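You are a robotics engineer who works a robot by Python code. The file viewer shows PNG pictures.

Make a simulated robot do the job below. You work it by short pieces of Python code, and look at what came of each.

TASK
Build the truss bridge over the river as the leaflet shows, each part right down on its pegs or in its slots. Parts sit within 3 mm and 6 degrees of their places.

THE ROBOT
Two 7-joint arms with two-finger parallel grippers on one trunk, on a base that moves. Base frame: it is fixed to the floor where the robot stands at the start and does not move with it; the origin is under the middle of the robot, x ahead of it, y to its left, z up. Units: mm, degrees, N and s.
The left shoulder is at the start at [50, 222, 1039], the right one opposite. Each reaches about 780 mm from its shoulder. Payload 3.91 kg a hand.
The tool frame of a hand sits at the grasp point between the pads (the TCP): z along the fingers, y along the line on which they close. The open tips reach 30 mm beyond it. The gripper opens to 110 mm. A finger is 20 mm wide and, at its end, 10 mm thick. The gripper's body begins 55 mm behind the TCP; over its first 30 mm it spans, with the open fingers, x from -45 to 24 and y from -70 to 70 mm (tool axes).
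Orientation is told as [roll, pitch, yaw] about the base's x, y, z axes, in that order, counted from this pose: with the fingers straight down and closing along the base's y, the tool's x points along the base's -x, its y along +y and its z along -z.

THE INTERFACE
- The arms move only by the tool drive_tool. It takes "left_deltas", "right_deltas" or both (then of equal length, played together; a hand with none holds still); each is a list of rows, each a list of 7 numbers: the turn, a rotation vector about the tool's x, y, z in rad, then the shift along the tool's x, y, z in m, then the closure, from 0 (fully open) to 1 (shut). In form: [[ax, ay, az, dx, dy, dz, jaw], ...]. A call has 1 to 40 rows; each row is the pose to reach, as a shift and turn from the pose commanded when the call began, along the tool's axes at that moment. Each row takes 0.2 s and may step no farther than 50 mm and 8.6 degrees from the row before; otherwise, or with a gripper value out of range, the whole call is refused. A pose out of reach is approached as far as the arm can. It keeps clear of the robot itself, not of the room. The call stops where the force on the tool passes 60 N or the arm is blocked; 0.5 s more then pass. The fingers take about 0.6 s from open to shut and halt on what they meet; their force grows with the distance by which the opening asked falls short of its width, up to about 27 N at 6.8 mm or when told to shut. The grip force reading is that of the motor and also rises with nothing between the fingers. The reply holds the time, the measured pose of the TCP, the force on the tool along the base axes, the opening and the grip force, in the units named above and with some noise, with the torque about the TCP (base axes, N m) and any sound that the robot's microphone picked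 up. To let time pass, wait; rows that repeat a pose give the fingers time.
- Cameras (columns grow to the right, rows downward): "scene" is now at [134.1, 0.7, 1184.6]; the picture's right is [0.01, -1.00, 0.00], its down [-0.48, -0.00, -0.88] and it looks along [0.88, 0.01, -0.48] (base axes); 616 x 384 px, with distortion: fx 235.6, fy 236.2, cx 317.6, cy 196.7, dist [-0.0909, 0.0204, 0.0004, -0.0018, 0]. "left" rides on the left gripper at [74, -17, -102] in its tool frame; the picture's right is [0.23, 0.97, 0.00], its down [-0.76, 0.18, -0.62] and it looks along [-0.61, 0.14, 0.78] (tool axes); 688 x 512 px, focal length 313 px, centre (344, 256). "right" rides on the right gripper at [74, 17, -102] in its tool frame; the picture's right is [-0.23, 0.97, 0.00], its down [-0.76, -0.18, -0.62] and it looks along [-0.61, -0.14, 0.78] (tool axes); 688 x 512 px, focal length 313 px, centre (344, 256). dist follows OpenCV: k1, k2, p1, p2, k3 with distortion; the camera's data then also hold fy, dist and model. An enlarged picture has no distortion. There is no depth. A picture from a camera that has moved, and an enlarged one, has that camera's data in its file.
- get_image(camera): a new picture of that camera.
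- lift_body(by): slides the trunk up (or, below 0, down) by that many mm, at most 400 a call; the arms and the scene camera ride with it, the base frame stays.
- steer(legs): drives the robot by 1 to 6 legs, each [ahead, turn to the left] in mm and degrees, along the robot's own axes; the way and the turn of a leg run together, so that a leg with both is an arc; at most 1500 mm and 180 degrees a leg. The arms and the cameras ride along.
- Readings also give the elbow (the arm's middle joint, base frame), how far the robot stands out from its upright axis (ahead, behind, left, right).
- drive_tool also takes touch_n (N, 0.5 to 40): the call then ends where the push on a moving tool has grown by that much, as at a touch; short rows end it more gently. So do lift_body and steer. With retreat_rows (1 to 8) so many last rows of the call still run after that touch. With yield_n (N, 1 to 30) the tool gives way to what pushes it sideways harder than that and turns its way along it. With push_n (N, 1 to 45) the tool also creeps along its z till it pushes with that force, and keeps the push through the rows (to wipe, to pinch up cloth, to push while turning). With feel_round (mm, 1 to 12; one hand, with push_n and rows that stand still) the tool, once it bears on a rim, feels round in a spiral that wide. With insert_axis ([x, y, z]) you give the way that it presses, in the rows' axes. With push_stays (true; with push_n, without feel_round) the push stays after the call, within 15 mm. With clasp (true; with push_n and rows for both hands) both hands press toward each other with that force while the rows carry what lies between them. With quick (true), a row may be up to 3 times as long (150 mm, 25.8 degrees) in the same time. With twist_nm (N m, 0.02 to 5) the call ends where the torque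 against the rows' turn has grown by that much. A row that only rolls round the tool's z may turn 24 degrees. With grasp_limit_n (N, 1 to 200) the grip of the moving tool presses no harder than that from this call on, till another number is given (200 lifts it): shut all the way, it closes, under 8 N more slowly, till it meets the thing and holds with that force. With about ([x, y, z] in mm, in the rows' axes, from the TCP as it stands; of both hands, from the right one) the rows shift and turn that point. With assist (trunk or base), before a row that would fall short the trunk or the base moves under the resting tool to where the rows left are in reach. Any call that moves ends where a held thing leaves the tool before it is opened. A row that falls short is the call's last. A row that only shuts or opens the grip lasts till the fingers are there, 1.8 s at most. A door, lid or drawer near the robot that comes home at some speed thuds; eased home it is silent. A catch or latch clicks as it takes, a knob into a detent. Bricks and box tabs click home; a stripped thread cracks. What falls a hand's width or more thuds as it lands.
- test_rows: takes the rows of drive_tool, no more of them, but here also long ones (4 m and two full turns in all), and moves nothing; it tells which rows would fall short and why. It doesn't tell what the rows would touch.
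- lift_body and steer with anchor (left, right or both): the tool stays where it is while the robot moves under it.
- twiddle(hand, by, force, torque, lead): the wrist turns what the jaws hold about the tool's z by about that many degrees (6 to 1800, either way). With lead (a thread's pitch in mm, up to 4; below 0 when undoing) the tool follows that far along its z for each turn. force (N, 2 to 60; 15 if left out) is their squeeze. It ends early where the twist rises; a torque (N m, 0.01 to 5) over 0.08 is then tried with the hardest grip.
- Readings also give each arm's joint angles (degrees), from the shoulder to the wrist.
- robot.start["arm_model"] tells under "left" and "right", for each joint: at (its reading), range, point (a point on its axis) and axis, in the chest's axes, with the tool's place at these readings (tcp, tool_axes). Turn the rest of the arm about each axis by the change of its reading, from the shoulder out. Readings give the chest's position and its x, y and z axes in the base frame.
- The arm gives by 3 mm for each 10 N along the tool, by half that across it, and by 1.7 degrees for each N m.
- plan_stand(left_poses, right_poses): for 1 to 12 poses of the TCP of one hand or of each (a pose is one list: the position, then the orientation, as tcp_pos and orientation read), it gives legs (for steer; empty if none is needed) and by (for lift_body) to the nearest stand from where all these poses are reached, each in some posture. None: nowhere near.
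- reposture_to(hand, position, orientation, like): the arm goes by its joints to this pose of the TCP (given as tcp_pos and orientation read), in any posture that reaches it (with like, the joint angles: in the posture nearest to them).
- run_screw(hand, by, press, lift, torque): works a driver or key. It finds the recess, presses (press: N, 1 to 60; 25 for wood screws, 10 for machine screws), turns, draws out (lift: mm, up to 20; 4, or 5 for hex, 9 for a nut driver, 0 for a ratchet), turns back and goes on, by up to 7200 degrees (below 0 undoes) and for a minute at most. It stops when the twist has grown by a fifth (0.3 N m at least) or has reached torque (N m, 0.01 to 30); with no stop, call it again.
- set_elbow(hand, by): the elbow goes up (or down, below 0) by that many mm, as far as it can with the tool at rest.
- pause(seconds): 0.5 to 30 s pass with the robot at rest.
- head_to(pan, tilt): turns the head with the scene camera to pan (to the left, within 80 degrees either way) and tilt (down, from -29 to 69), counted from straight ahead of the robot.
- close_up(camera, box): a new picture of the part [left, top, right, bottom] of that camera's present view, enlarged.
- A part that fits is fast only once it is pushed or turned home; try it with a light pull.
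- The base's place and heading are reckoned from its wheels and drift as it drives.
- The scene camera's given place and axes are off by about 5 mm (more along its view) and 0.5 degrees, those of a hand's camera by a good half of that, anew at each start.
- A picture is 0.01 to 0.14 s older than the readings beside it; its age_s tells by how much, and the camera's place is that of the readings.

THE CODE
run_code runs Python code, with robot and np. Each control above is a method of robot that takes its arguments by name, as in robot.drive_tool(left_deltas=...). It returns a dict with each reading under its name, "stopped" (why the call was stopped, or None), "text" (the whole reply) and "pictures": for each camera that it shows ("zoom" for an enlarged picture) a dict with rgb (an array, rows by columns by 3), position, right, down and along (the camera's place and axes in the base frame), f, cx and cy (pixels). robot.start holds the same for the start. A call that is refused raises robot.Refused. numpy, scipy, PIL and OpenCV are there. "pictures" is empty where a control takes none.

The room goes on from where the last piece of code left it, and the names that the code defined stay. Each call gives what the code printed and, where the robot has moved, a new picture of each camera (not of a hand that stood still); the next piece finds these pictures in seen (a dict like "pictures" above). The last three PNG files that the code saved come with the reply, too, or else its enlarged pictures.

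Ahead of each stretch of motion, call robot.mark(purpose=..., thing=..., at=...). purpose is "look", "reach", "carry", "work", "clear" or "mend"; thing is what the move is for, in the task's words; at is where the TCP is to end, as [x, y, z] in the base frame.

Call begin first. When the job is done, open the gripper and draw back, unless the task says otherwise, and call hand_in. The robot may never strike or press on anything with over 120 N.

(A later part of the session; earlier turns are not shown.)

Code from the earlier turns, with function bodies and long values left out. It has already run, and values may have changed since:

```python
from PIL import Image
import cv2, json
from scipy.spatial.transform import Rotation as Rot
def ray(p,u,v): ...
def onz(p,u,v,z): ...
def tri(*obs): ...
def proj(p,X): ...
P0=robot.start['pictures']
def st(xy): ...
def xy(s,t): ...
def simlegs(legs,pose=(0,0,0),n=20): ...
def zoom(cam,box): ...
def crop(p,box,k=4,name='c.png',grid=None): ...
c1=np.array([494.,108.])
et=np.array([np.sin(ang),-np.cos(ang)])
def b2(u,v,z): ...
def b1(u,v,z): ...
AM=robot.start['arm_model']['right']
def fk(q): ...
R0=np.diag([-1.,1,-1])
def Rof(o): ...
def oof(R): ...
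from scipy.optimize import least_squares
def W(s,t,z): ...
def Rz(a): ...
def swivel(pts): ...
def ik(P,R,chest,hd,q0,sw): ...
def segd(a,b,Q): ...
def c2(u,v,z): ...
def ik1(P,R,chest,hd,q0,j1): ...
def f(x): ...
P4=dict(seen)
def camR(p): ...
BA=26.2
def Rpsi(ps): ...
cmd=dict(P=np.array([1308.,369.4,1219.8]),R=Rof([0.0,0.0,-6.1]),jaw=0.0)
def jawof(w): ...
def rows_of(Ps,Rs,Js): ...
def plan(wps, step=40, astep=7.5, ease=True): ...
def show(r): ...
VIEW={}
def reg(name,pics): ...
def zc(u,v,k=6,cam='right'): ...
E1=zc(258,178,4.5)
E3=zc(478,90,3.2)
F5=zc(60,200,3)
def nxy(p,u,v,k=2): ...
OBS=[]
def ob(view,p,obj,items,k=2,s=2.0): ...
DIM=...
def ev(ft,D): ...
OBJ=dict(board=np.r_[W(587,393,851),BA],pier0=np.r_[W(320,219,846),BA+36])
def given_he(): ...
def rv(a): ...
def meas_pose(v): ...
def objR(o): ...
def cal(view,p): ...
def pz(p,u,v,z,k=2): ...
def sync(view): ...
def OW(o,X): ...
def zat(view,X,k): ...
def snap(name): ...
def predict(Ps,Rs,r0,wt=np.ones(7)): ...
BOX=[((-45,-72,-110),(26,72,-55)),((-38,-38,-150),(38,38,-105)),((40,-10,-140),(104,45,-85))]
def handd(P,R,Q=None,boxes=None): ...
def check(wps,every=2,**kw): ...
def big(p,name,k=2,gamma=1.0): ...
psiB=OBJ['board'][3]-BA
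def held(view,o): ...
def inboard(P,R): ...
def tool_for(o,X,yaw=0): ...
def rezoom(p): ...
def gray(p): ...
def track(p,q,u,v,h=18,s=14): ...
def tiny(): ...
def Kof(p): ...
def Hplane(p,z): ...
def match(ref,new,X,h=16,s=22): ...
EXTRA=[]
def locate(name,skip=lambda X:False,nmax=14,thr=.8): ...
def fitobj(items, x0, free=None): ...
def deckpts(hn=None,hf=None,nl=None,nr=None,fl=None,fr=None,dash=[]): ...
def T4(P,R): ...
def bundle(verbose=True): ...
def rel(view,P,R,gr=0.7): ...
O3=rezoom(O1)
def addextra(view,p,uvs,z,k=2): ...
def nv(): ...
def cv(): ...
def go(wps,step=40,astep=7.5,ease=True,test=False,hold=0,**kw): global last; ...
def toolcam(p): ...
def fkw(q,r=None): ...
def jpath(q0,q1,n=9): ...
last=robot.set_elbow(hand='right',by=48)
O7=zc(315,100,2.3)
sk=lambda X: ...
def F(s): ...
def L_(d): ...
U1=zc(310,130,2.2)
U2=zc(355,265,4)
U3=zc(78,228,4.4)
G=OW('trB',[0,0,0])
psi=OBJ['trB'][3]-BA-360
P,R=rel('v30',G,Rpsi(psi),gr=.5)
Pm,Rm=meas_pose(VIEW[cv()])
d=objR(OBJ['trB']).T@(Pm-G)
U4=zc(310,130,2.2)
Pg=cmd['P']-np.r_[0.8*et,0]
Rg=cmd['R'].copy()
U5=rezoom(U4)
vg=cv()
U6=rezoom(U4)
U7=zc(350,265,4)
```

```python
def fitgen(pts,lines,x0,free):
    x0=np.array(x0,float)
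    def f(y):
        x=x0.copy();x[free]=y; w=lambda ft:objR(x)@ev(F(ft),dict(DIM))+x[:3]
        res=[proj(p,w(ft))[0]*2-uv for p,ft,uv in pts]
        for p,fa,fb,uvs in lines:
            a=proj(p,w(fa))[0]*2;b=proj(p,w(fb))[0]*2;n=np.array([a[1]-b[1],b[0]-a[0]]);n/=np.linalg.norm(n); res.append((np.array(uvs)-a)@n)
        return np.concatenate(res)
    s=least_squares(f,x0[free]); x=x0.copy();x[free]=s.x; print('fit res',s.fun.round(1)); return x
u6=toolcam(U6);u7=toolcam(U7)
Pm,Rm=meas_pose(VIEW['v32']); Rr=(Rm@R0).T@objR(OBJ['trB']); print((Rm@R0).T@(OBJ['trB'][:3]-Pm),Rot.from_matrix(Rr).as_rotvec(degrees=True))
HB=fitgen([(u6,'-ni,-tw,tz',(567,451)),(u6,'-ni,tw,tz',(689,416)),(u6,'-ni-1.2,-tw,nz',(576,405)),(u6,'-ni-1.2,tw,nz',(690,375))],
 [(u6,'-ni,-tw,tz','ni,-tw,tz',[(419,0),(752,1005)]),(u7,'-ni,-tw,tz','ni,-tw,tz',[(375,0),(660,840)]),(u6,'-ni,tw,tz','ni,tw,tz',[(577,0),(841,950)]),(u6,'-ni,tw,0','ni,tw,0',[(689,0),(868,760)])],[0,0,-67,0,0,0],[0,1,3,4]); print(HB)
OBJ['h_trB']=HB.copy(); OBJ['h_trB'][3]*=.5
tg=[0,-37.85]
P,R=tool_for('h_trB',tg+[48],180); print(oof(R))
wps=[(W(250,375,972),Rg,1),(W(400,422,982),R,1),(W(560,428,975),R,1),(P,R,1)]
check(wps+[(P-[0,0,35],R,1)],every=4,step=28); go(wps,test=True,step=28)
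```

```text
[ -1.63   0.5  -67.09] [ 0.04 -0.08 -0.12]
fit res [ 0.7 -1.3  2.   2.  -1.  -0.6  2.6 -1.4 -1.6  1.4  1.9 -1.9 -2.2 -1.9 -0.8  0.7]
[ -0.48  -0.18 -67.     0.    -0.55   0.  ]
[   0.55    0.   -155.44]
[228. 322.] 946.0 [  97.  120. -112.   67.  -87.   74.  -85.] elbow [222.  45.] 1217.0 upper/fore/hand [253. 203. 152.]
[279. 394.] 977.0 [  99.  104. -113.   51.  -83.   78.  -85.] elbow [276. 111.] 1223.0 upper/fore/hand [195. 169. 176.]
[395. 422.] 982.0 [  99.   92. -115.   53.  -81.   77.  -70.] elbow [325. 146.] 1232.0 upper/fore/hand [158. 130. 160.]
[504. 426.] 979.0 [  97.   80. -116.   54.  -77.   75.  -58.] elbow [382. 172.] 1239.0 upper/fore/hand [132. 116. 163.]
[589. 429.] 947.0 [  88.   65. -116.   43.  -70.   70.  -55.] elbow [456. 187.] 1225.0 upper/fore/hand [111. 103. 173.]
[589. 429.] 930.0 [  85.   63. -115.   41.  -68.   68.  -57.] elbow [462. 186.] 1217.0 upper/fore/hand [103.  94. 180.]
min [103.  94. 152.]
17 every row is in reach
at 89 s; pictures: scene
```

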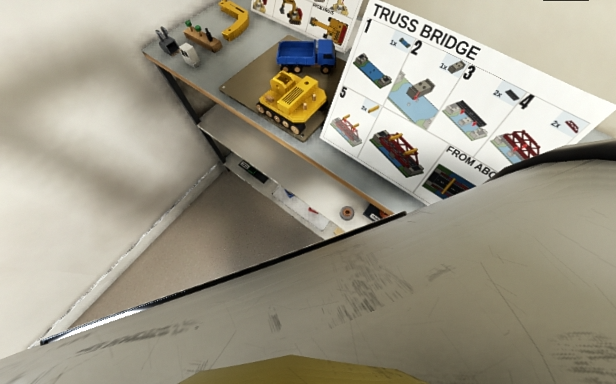

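```python
OBJ['h_trB'][0]=-0.6
r=go(wps,step=28,hold=1); snap(nv()); print(cv())
U8=rezoom(U4)
for uv in [(275,80),(315,205),(400,440)]: print(track(U6,U8,*uv,h=22))
U9=zc(190,140,1.85); U10=zc(250,265,3.5); VIEW[cv()]['pics']+=[U8,U9,U10]; big(U8,'a.png',gamma=.65);big(U9,'b.png',gamma=.7);big(U10,'c.png',gamma=.7)
```

```text
stop: None | t 93.2 | tcp [588.51 429.56] 964.6 ori [0.8, 0.1, -155.4] psi -181.6 | err [-0.07 -0.83 -0.15] | F [0.8, -0.2, 0.8] T [0.02, -0.01, -0.03] | w 7.5 26.6
   q [91.2, 66.3, -115.8, 45.4, -72.0, 72.4, -54.4] elbow [448.1  186.05] 1232.8 chest [846.0, 642.8, 1238.8] forearm-leaflet 111
    ["right joints allow a turn about the tool's z of: [230.0, -110.0]"]
v34
[ 1.45 -0.93  0.87]
[0.33 0.04 0.92]
[-0.    0.04  0.94]
at 93 s; pictures: scene, right, a.png, b.png, c.png
```

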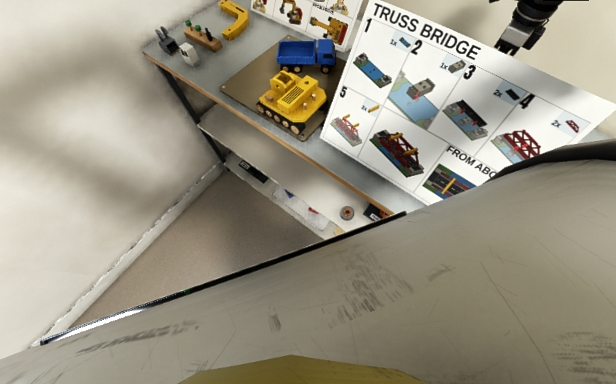

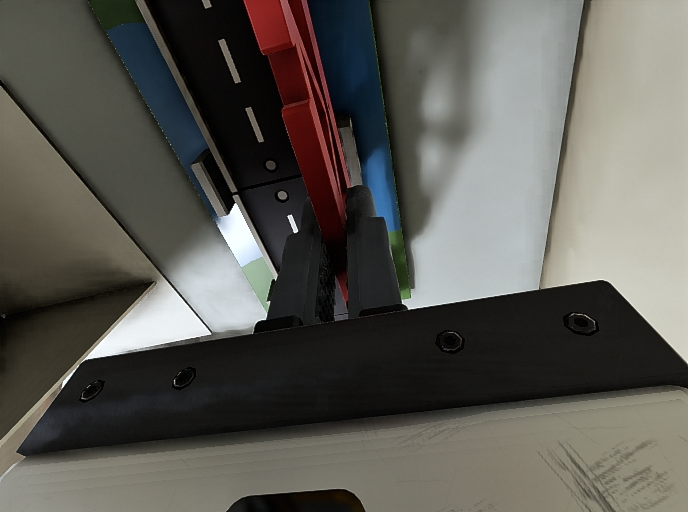

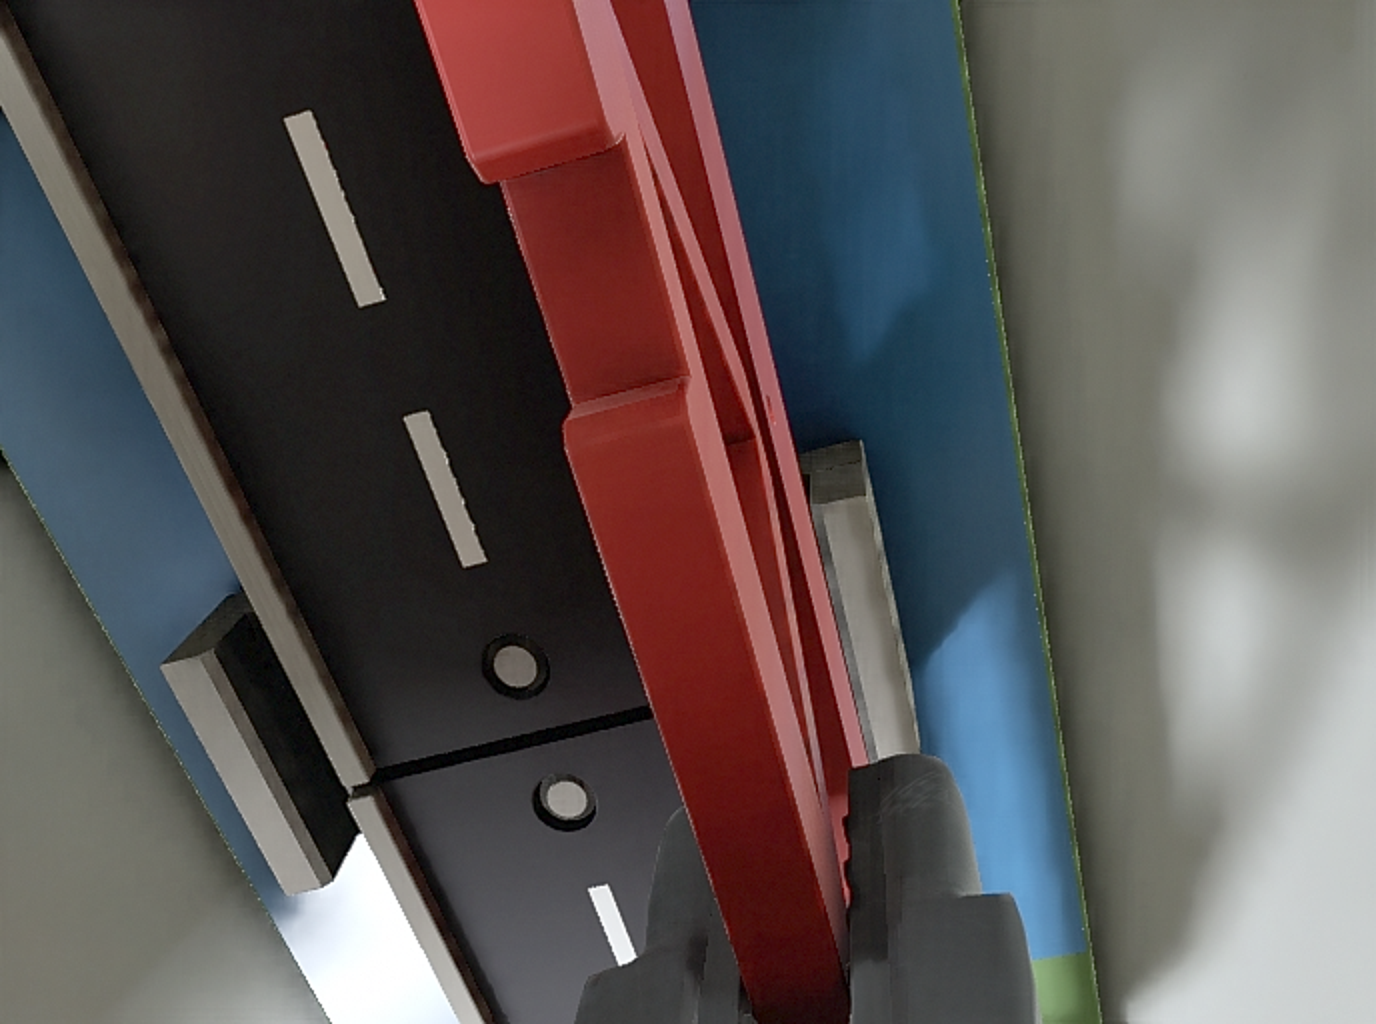

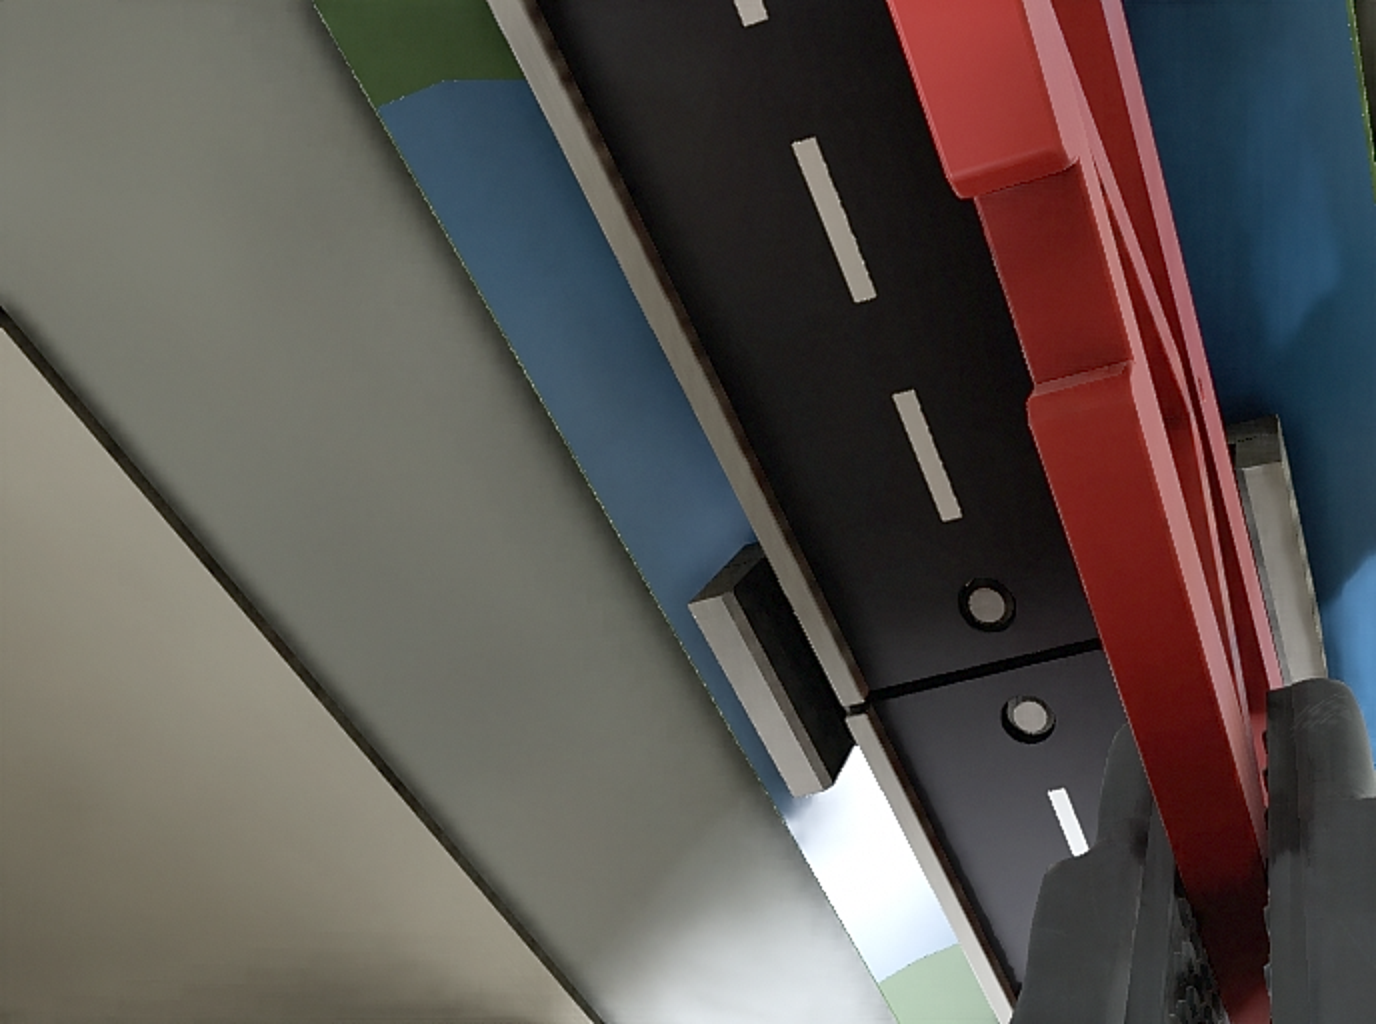

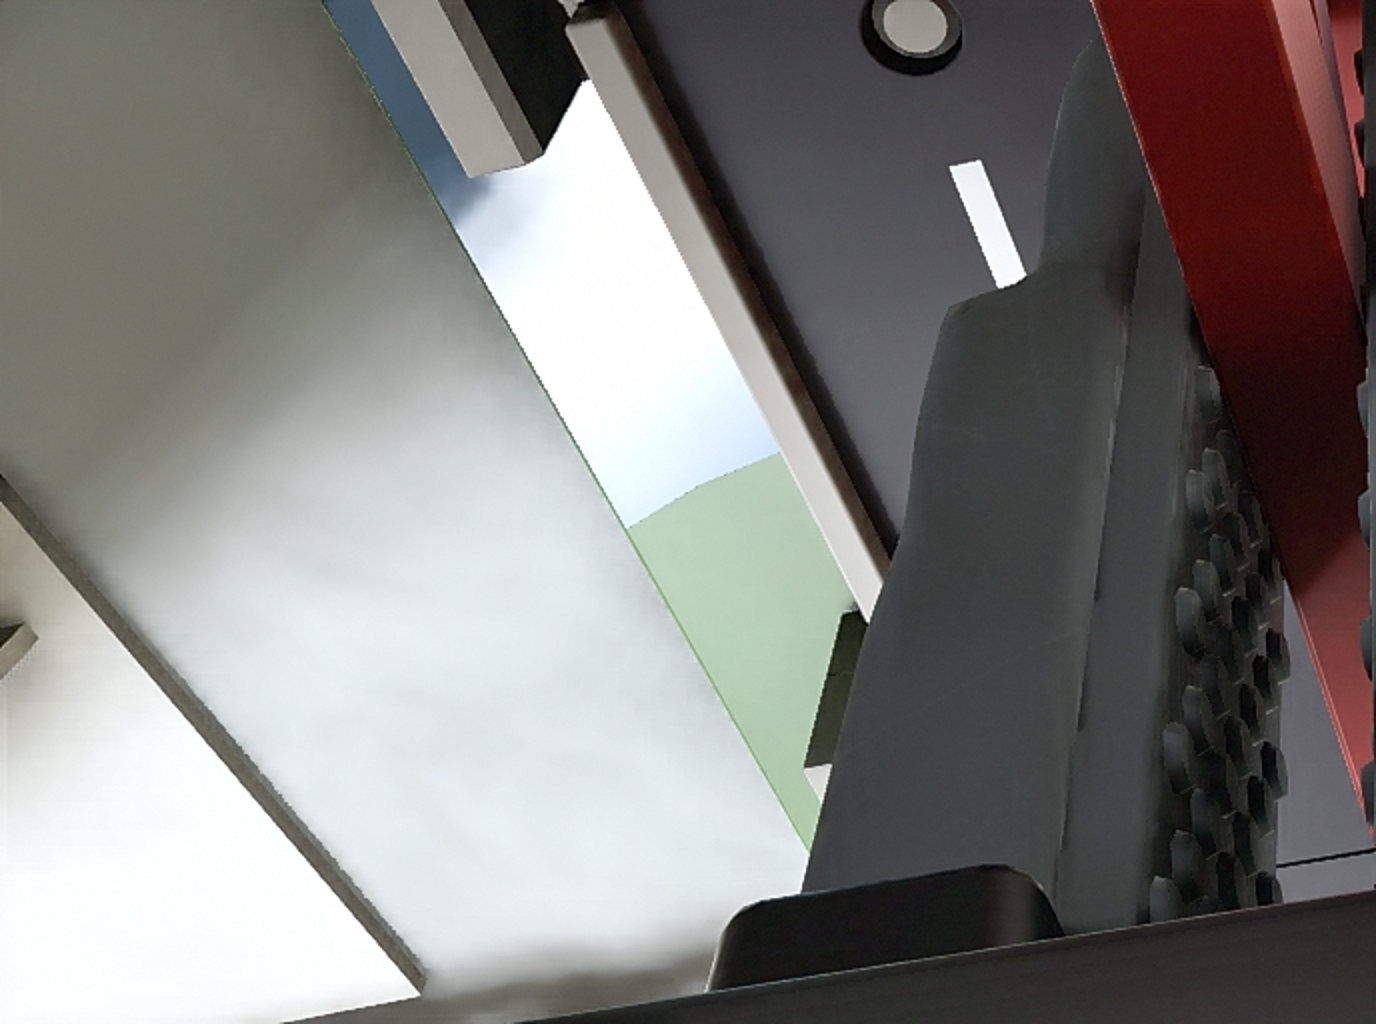

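```python
HOLD={'h_trB':OBJ.pop('h_trB')}
_b2=bundle
def bundle(verbose=True):
    used={o[1] for o in OBS}; keep={k:OBJ.pop(k) for k in list(OBJ) if k not in used}; _b2(verbose); OBJ.update(keep)
OBJ.update(HOLD)
DIM.update(ra=90.4,rb=-78.45,ry=70.8,px2=-.6,py2=0.)
ob('v18',O3,'board',L_({'ra,ry,0':(247,420)}),s=3); ob('v1',E3,'board',L_({'ra,ry,0':(348,213)}),s=3); ob('v25',O7,'board',L_({'rb,-ry,0':(1367,745)}),s=3); ob('v1',E1,'board',L_({'rb,-ry,0':(1266,796)}),s=3)
ob('v34',U8,'board',L_({'pp+px2,py2,Hp':(515,665),'-pp+px2,py2,Hp':(566,799),'pw+px2,wa+py2,H1':(160,664),'-pw+px2,wa+py2,H1':(285,897),'pw+px2,-wa+py2,0':(862,439),'rb,-ry,0':(1086,953)}),s=2.5)
ob('v34',U9,'board',L_({'ra,ry,0':(383,107)}),s=2.5)
ob('v34',U10,'board',L_({'-xl,wa,0':(842,613),'-xl,wa,H1':(804,768)}),s=2.5)
ob('v34',U10,'pt',[('foot',(420,993))],s=5)
bundle(False); print(DIM['px2'],DIM['py2'],inboard(*held('v34','h_trB')))
EXTRA[:]=[]
addextra('v34',U8,[(297,114),(373,303),(416,413),(476,564),(598,887)],35.7); addextra('v34',U10,[(629,527)],0)
```

```text
rms 0.47 HE [-2.64  0.82  5.23 -0.09  0.04 -0.03] sd [0.28 0.21 0.48 0.05 0.05 0.06] th [ 71.4   17.79 -97.11]
  bad ('v1', 'board', ('-xo', 'wa', 'H2-.3')) [-2.03  1.08]
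-0.2557379551428964 0.5829258636933653 (array([ -0.24, -39.38,  48.15]), array([   0.15,    0.19, -179.93]))
[71.97  0.66 35.7 ]
[53.78  0.44 35.7 ]
[41.9   0.44 35.7 ]
[23.67  0.31 35.7 ]
[-24.73   0.89  35.7 ]
[-84.24  70.84   0.  ]
at 93 s; pictures: none, as the robot has not moved
```

```python
tg=[0,-37.6]
def only(*views):
    S_={tuple(np.round(ev(o[2],dict(DIM)))) for o in OBS if o[1]=='board' and o[0] in views}|{tuple(np.round(X)) for v,X in EXTRA if v in views}
    return lambda X: tuple(np.round(X)) not in S_
sk=only('v34')
P,R=rel('v34',*tool_for('h_trB',tg+[41],180),gr=.3); r=go([(P,R,1)],step=3,ease=False,hold=1)
locate(nv(),skip=sk,nmax=16); e=inboard(*held(cv(),'h_trB')); print(e); tiny()
def stepdown(o,tg,z0,z1,yaw=180,gain=.6,step=1.8,touch=2.5):
    P1,_=rel(cv(),*tool_for(o,list(tg)+[z0],yaw),gr=1)
    Pn,Rn=held(cv(),o); d=OW('board',list(tg)+[z0])-Pn; P1=cmd['P']+d*[gain,gain,1]; R=cmd['R']
    r=go([(P1,R,1),(P1+[0,0,z1-z0],R,1)],step=step,ease=False,touch_n=touch)
    locate(nv(),skip=sk,nmax=16); e=inboard(*held(cv(),o)); print(e); return r,e
```

```text
stop: None | t 94.2 | tcp [587.92 427.82] 957.1 ori [0.8, 0.1, -155.4] psi -181.6 | err [-1.13 -1.18 -0.5 ] | F [0.4, 0.5, -0.8] T [0.0, -0.03, 0.03] | w 7.5 27.0
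   q [90.3, 66.5, -115.8, 45.9, -71.8, 71.4, -54.1] elbow [449.59 189.8 ] 1231.1 chest [846.0, 642.8, 1238.8] forearm-leaflet 110
    ["right joints allow a turn about the tool's z of: [230.0, -110.0]"]
locate v35 [-0.12  0.11  0.51  0.02 -0.03  0.02] res px [ 0.2  0.2  0.1  0.2  0.2  0.1  0.2  0.7  0.2  0.2  5.6 31. ]
(array([ -0.39, -37.29,  41.21]), array([   0.17,    0.13, -179.92]))
at 94 s; pictures: scene, right, t.png
```

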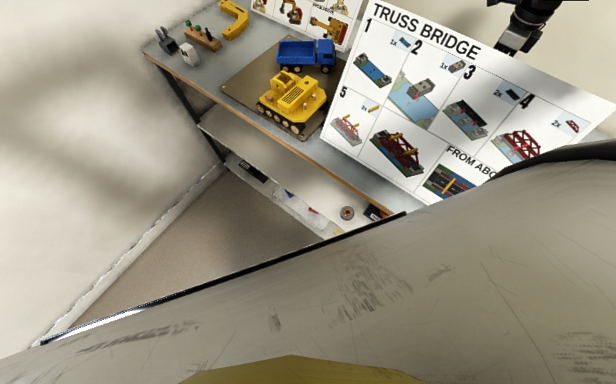

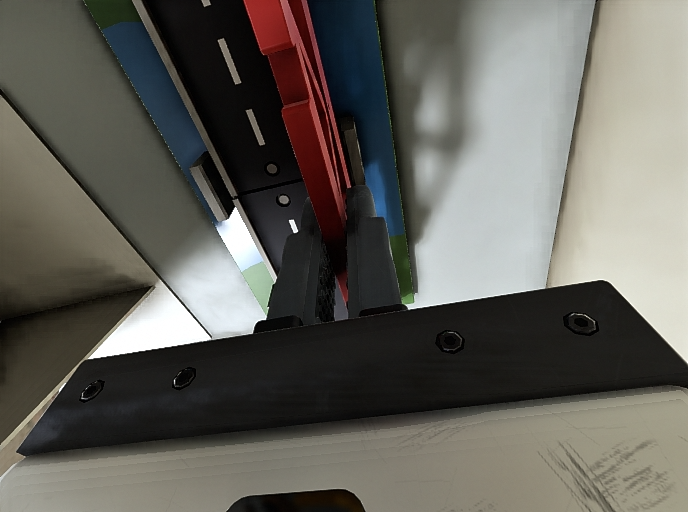

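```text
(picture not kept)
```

```python
def slip(ref,pts,h=22):
    q=rezoom(ref); d=np.array([track(ref,q,*uv,h=h) for uv in pts]); print('in hand',d.round(2).tolist()); return q,d
r,e=stepdown('h_trB',tg,39.5,32.5)
q,d=slip(U8,[(275,80),(315,205),(400,440)])
if not r['stopped'] and np.abs(d[:2,:2]).max()<2 and np.abs(e[0][:2]-tg).max()<1.1:
    r,e=stepdown('h_trB',tg,31,11.5,step=2.2,touch=4)
    q,d=slip(U8,[(275,80),(315,205),(400,440)])
big(q,'a.png',gamma=.65)
```

```text
stop: None | t 95.6 | tcp [589.35 428.08] 948.5 ori [0.8, 0.1, -155.4] psi -181.6 | err [-0.03 -0.71 -0.39] | F [0.3, 0.1, -1.0] T [0.02, 0.02, 0.0] | w 7.5 27.4
   q [88.5, 65.6, -115.5, 44.8, -70.9, 70.3, -54.6] elbow [452.04 187.1 ] 1227.2 chest [846.0, 642.7, 1238.8] forearm-leaflet 105
    ["right joints allow a turn about the tool's z of: [230.0, -110.0]"]
locate v36 [ 0.27  0.34  0.07 -0.    0.01 -0.  ] res px [0.1 0.2 0.1 0.2 0.4 0.1 0.1 0.9 0.1]
(array([  1.06, -37.23,  32.14]), array([   0.18,    0.11, -179.93]))
in hand [[-0.15, 0.19, 0.99], [-0.1, -0.05, 0.99], [-0.07, 0.05, 1.0]]
stop: stopped in row 10 (right hand): the force on the tool changed by as much as was asked; the commanded pose now lies on the row's line, as far along as the tool got | t 98.4 | tcp [589.27 429.38] 931.5 ori [0.5, 0.1, -155.4] psi -181.6 | err [ 0.96 -1.44 -0.  ] | F [-0.7, 0.0, -0.2] T [0.0, -0.09, 0.02] | w 7.5 27.5
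   q [84.8, 63.8, -114.8, 41.7, -68.8, 68.7, -56.1] elbow [458.58 189.21] 1217.8 chest [845.9, 642.9, 1238.7] forearm-leaflet 96
    ["right joints allow a turn about the tool's z of: [230.0, -110.0]", "stopped in row 10 (right hand): the force on the tool changed by as much as was asked; the commanded pose now lies on the row's line, as far along as the tool got"]
locate v37 [-0.64  0.62  0.24  0.    0.01 -0.01] res px [0.2 0.2 0.1 0.2 0.1 0.2 0.3 0.1]
(array([  0.96, -37.37,  14.53]), array([ -0.08,   0.07, 179.97]))
in hand [[-1.69, 0.22, 0.94], [-0.07, 0.04, 0.97], [-0.05, 0.2, 0.96]]
at 98 s; pictures: scene, right, a.png
```

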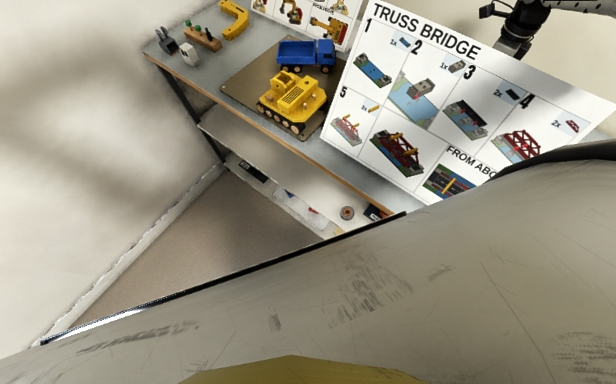

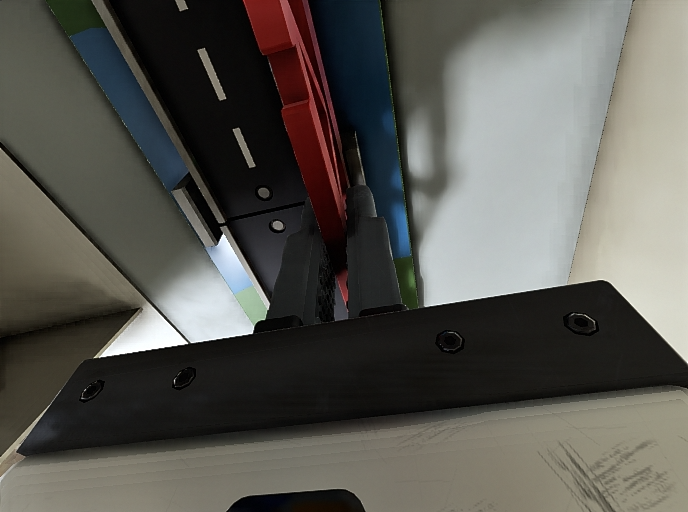

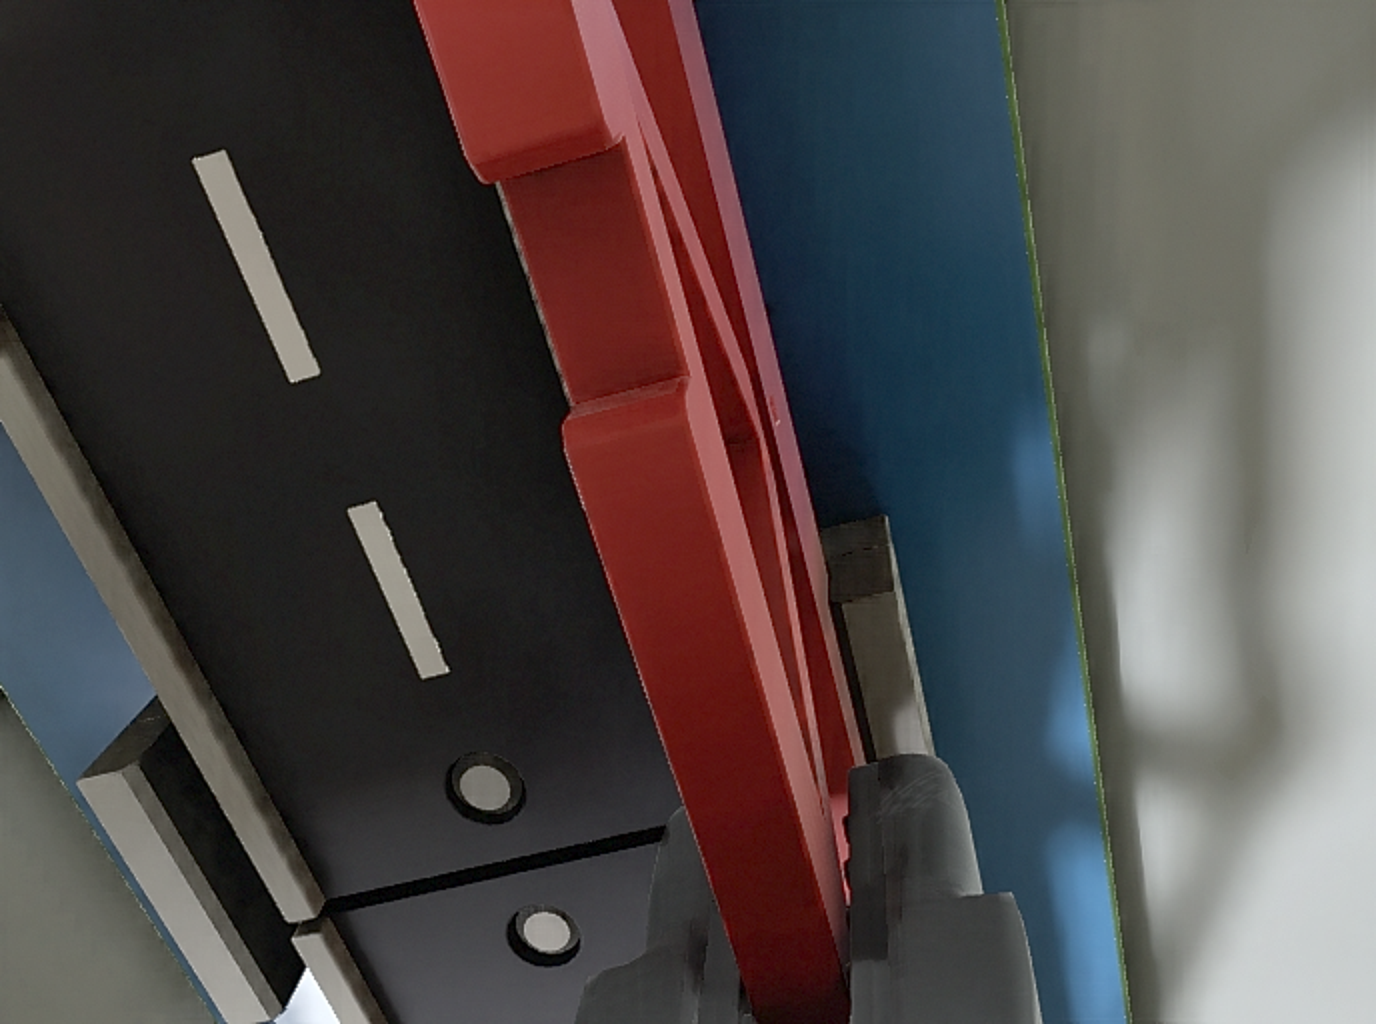

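```python
f5=cal('v2',F5); o,d1=ray(f5,486/2,319/2); _,d2=ray(f5,62/2,1024/2); n1=np.cross(d1,d2); n1/=np.linalg.norm(n1)
bl=onz(f5,486/2,319/2,843); print('bottom corner',st(bl))
# top edge from v0 picture
v0=cal('v0',P4['right']); A=onz(v0,277,208,1115);B=onz(v0,0,0,1115); k=((o-A)@n1)/((B-A)@n1); X=A+k*(B-A); print('top near corner',st(X),X[2],'far',st(A))
sc=robot.get_image(camera='scene')['pictures']['scene']
for v in ('v28','v34'): pass
v25=cal('v25',VIEW['v25']['pics'][0]); print('fin foot',pz(v25,140,240,845,1),pz(cal('v34',U10),36,630,845))
im=cv2.resize(P0['scene']['rgb'][10:210,390:616],None,fx=5,fy=5,interpolation=cv2.INTER_CUBIC).copy()
def dl(a,b,c):
    q=(proj(P0['scene'],np.linspace(a,b,8))-[390,10])*5; cv2.polylines(im,[q.astype(np.int32)],False,c,1)
Pt=np.array([487.5,-223.3,1022.6])
for a,b in BOX:
    C=[np.array([(a,b)[i][0],(a,b)[j][1],(a,b)[k][2]]) for i in (0,1) for j in (0,1) for k in (0,1)]
    for i in range(8):
        for m in (1,2,4):
            if not i&m: dl(Pt+R0@C[i],Pt+R0@C[i|m],(255,0,0))
_,_,pts,ax=fk(AM['at']); pts=pts+[0,0.6,1039.9]
def circ(c,n,r,col):
    u=np.cross(n,[0,0,1]);u/=np.linalg.norm(u);v=np.cross(n,u);th=np.linspace(0,2*np.pi,25)
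    for a,b in zip(th[:-1],th[1:]): dl(c+r*(u*np.cos(a)+v*np.sin(a)),c+r*(u*np.cos(b)+v*np.sin(b)),col)
circ(pts[5]+30*ax[5],ax[5],35,(0,160,0));circ(pts[5]-30*ax[5],ax[5],35,(0,160,0))
for s_ in (60,120,170): circ(pts[5]-s_*ax[4],ax[4],35,(0,0,255))
Image.fromarray(im).save('a.png')
```

```text
bottom corner [422.01  48.88]
top near corner [415.67 193.05] 1115.0 far [841.18 188.34]
fin foot [507.89 229.17] [509.25 231.27]
at 98 s; pictures: a.png
```

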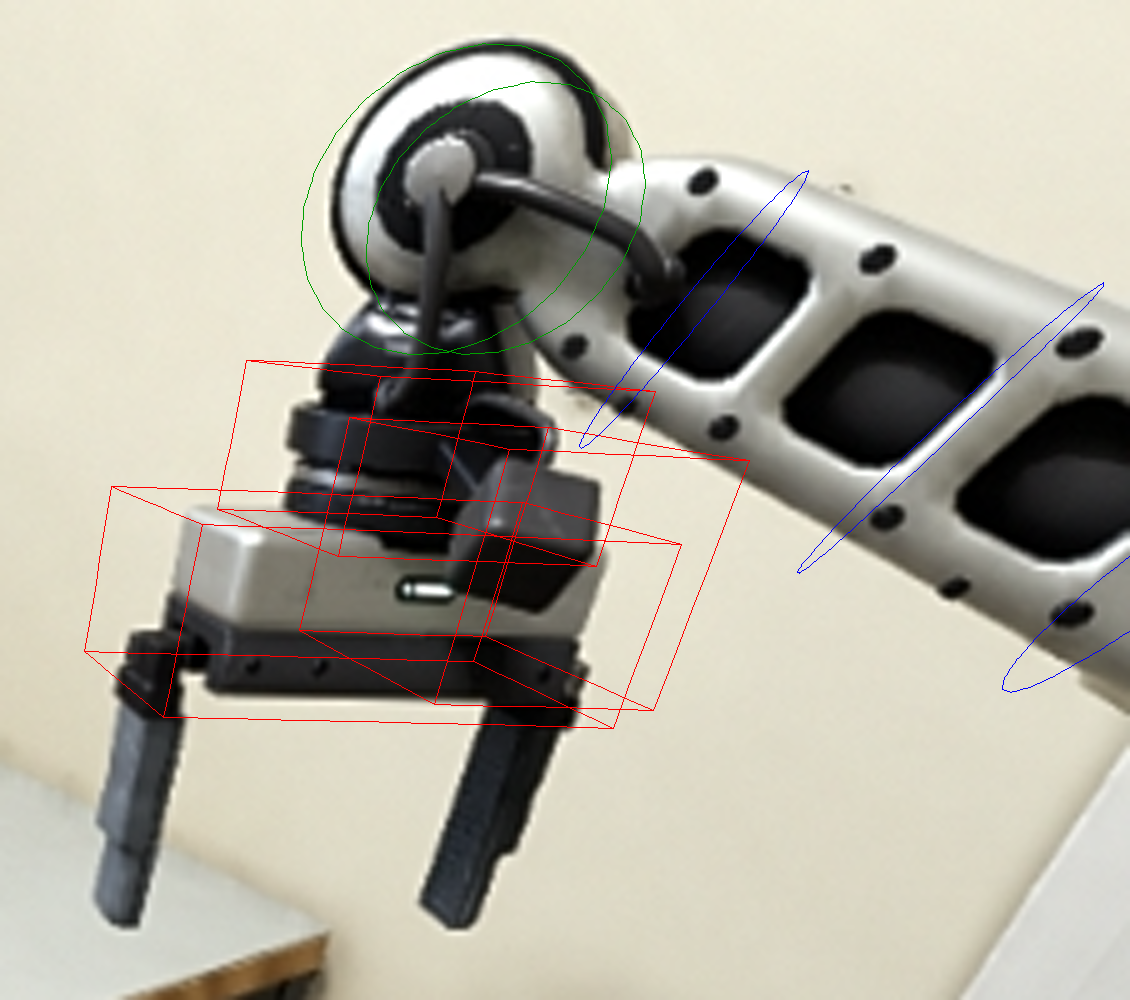

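```python
LEAF=np.array([W(s-6*k*(s<430),52+144*k,843+273*k) for s in np.linspace(422,850,44) for k in np.linspace(0,1,50)]+[W(509,t,z) for t in np.linspace(60,232,18) for z in np.linspace(845,1040,20) if z-845<=(232-t)*2.6 and t>52+(z-843)*.527])
def Rt(ps,a): return Rpsi(ps)@rv([0,-a,0])
print(st(c1+Rt(90,25)[:2,2]),Rt(90,25)[2,2])
ch=np.array(last['chest position'])
for a,off in [(15,35),(20,25),(25,20),(30,10),(30,0)]:
    P=W(389,172.8+off,912)
    for j1 in (90,105):
        q,e,pts=ik1(P,Rt(90,a),ch,-6.09,np.array([95,120,-110,100,-95,90,30]),j1)
        print(a,off,q.round(),round(e,1),'fore',round(segd(pts[3],pts[5],LEAF)),'hand',round(handd(P,Rt(90,a))))
    for ps,sg in ((180,1),(0,-1)):
        P=OW('board',[sg*off,37.85,80]); R=Rt(ps+psiB,a)
        q,e,pts=ik1(P,R,ch,-6.09,np.array([85,70,-110,60,-75,70,-45 if ps else 130]),84)
        print('    place',ps,q.round(),round(e,1),'fore',round(segd(pts[3],pts[5],LEAF)),'hand',round(handd(P,R)))
```

```text
[-0.   -0.42] -0.9063077870366499
15 35 [  90.  117. -118.  101.  -85.   74.   39.] 0.0 fore 59 hand 35
15 35 [ 105.  121. -124.  101.  -92.   83.   40.] 0.0 fore 59 hand 35
    place 180 [  84.   63. -108.   62.  -89.   81.  -31.] 0.0 fore 81 hand 108
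    place 0 [  84.   90. -109.   78.  -72.   55.  131.] 0.0 fore 77 hand 93
20 25 [  90.  116. -119.   99.  -81.   77.   38.] 0.0 fore 63 hand 37
20 25 [ 105.  120. -125.   99.  -88.   85.   38.] 0.0 fore 63 hand 37
    place 180 [  84.   61. -109.   60.  -91.   84.  -31.] 0.0 fore 79 hand 108
    place 0 [  84.   90. -110.   78.  -67.   51.  127.] 0.0 fore 75 hand 93
25 20 [  90.  113. -120.   96.  -77.   80.   35.] 0.0 fore 68 hand 42
25 20 [ 105.  117. -126.   96.  -84.   88.   37.] 0.0 fore 68 hand 42
    place 180 [  84.   59. -111.   58.  -92.   88.  -31.] 0.0 fore 77 hand 108
    place 0 [  84.   91. -112.   78.  -60.   48.  121.] 0.0 fore 73 hand 92
30 10 [  90.  112. -122.   94.  -73.   82.   34.] 0.0 fore 70 hand 41
30 10 [ 105.  116. -128.   94.  -80.   90.   36.] 0.0 fore 71 hand 41
    place 180 [  84.   57. -113.   56.  -92.   90.  -31.] 0.0 fore 74 hand 108
    place 0 [  84.   90. -113.   77.  -52.   44.  115.] 0.0 fore 70 hand 93
30 0 [  90.  113. -122.   96.  -74.   82.   35.] 0.0 fore 66 hand 32
30 0 [ 105.  118. -128.   96.  -81.   90.   37.] 0.0 fore 67 hand 32
    place 180 [  84.   59. -113.   58.  -93.   90.  -31.] 0.0 fore 74 hand 108
    place 0 [  84.   89. -113.   77.  -52.   44.  116.] 0.0 fore 70 hand 97
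at 98 s; pictures: none, as the robot has not moved
```

```python
Pp=cmd['P'].copy(); Rp=cmd['R'].copy()
robot.mark(purpose='clear',thing='the first truss',at=list(Pp+[0,0,50]))
r=go([(Pp,Rp,jawof(30))],ease=False)
TILT=22;psi=OBJ['trA'][3]-BA-360
G=OW('trA',[-25,0,0]);G[2]=913; RA=Rt(psi,TILT)
wps=[(Pp+[0,0,55],Rp,jawof(30)),(W(490,395,1012),Rt(-222,6),jawof(30)),(W(398,305,1010),Rt(-260,18),jawof(30)),(G-52*RA[:,2],RA,jawof(30))]
check(wps+[(G,RA,.7)],every=2,step=32); go(wps,test=True,step=32)
```

```text
stop: None | t 99.0 | tcp [588.73 428.44] 931.5 ori [0.5, 0.1, -155.4] psi -181.6 | err [ 0.06 -0.84 -0.  ] | F [-0.9, 0.2, -0.1] T [0.01, -0.01, -0.02] | w 29.4 0.1
   q [85.0, 64.2, -114.9, 42.4, -69.0, 68.6, -55.8] elbow [459.19 186.16] 1218.2 chest [846.0, 642.9, 1238.8] forearm-leaflet 91
    ["right joints allow a turn about the tool's z of: [230.0, -110.0]"]
[589. 428.] 951.0 [  89.   66. -115.   45.  -71.   71.  -54.] elbow [452. 187.] 1227.0 upper/fore/hand [111. 101. 167.]
[586. 427.] 992.0 [  96.   68. -116.   48.  -75.   77.  -48.] elbow [441. 186.] 1243.0 upper/fore/hand [128. 121. 155.]
[555. 418.] 1005.0 [ 100.   73. -117.   53.  -79.   81.  -33.] elbow [413. 182.] 1249.0 upper/fore/hand [133. 126. 141.]
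[509. 403.] 1011.0 [ 105.   81. -117.   60.  -83.   85.  -19.] elbow [373. 170.] 1246.0 upper/fore/hand [139. 124. 128.]
[471. 384.] 1012.0 [ 107.   87. -117.   64.  -86.   90.   -7.] elbow [345. 158.] 1239.0 upper/fore/hand [148. 121. 118.]
[430. 354.] 1011.0 [ 109.   95. -115.   69.  -87.   96.    5.] elbow [312. 139.] 1228.0 upper/fore/hand [163. 120. 103.]
[401. 316.] 1010.0 [ 109.  103. -112.   76.  -88.  102.   18.] elbow [280. 114.] 1215.0 upper/fore/hand [186. 121.  85.]
[392. 264.] 996.0 [ 108.  112. -112.   88.  -87.  102.   30.] elbow [250.  82.] 1202.0 upper/fore/hand [215. 108.  53.]
[389. 214.] 957.0 [ 107.  119. -117.   97.  -86.   96.   38.] elbow [230.  52.] 1191.0 upper/fore/hand [239.  78.  35.]
[389. 198.] 913.0 [ 108.  120. -126.   97.  -88.   88.   38.] elbow [229.  49.] 1185.0 upper/fore/hand [239.  66.  40.]
min [111.  66.  35.]
17 every row is in reach
at 99 s; pictures: scene, right
```

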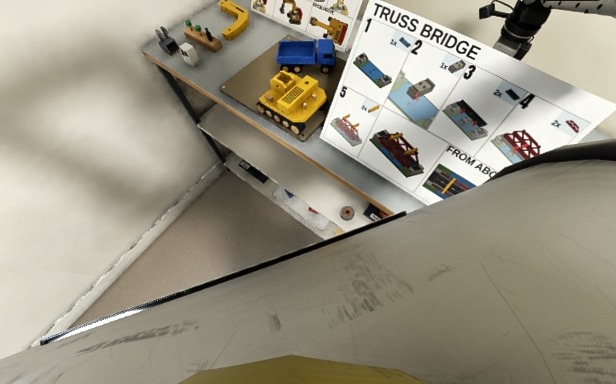

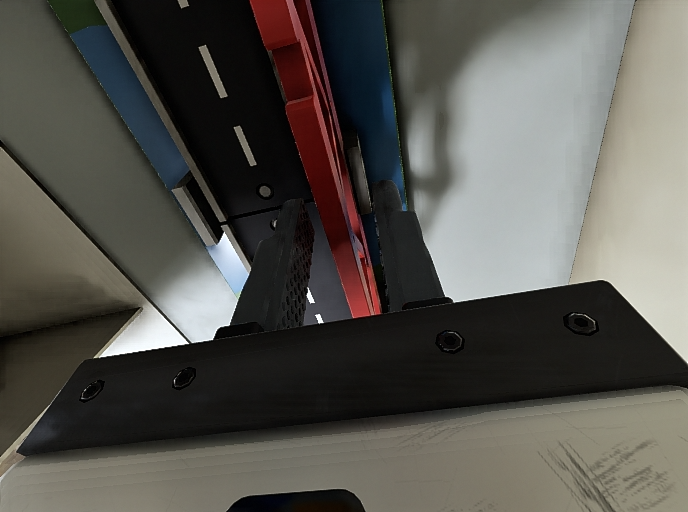

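```python
wps[-1]=(G-52*RA[:,2]+np.r_[8*et,0],RA,jawof(30))
robot.mark(purpose='reach',thing='the second truss',at=list(G))
r=go(wps,step=30,hold=1); snap(nv()); print(cv())
X1=zc(310,130,2.2);X2=zc(350,250,3.5); VIEW[cv()]['pics']+=[X1,X2]; big(X1,'a.png',gamma=.65);big(X2,'b.png',gamma=.65)
```

```text
stop: None | t 102.8 | tcp [388.78 226.41] 960.5 ori [0.1, -21.8, 116.1] psi 89.9 | err [ 0.45 -1.08 -0.71] | F [0.1, -0.5, -0.1] T [0.02, 0.01, 0.01] | w 29.4 0.3
   q [107.3, 117.4, -116.9, 94.1, -85.9, 96.7, 36.6] elbow [234.77  59.91] 1193.8 chest [845.9, 642.9, 1238.6] forearm-leaflet 85
    ["right joints allow a turn about the tool's z of: [130.0, -200.0]"]
v38
at 103 s; pictures: scene, right, a.png, b.png
```

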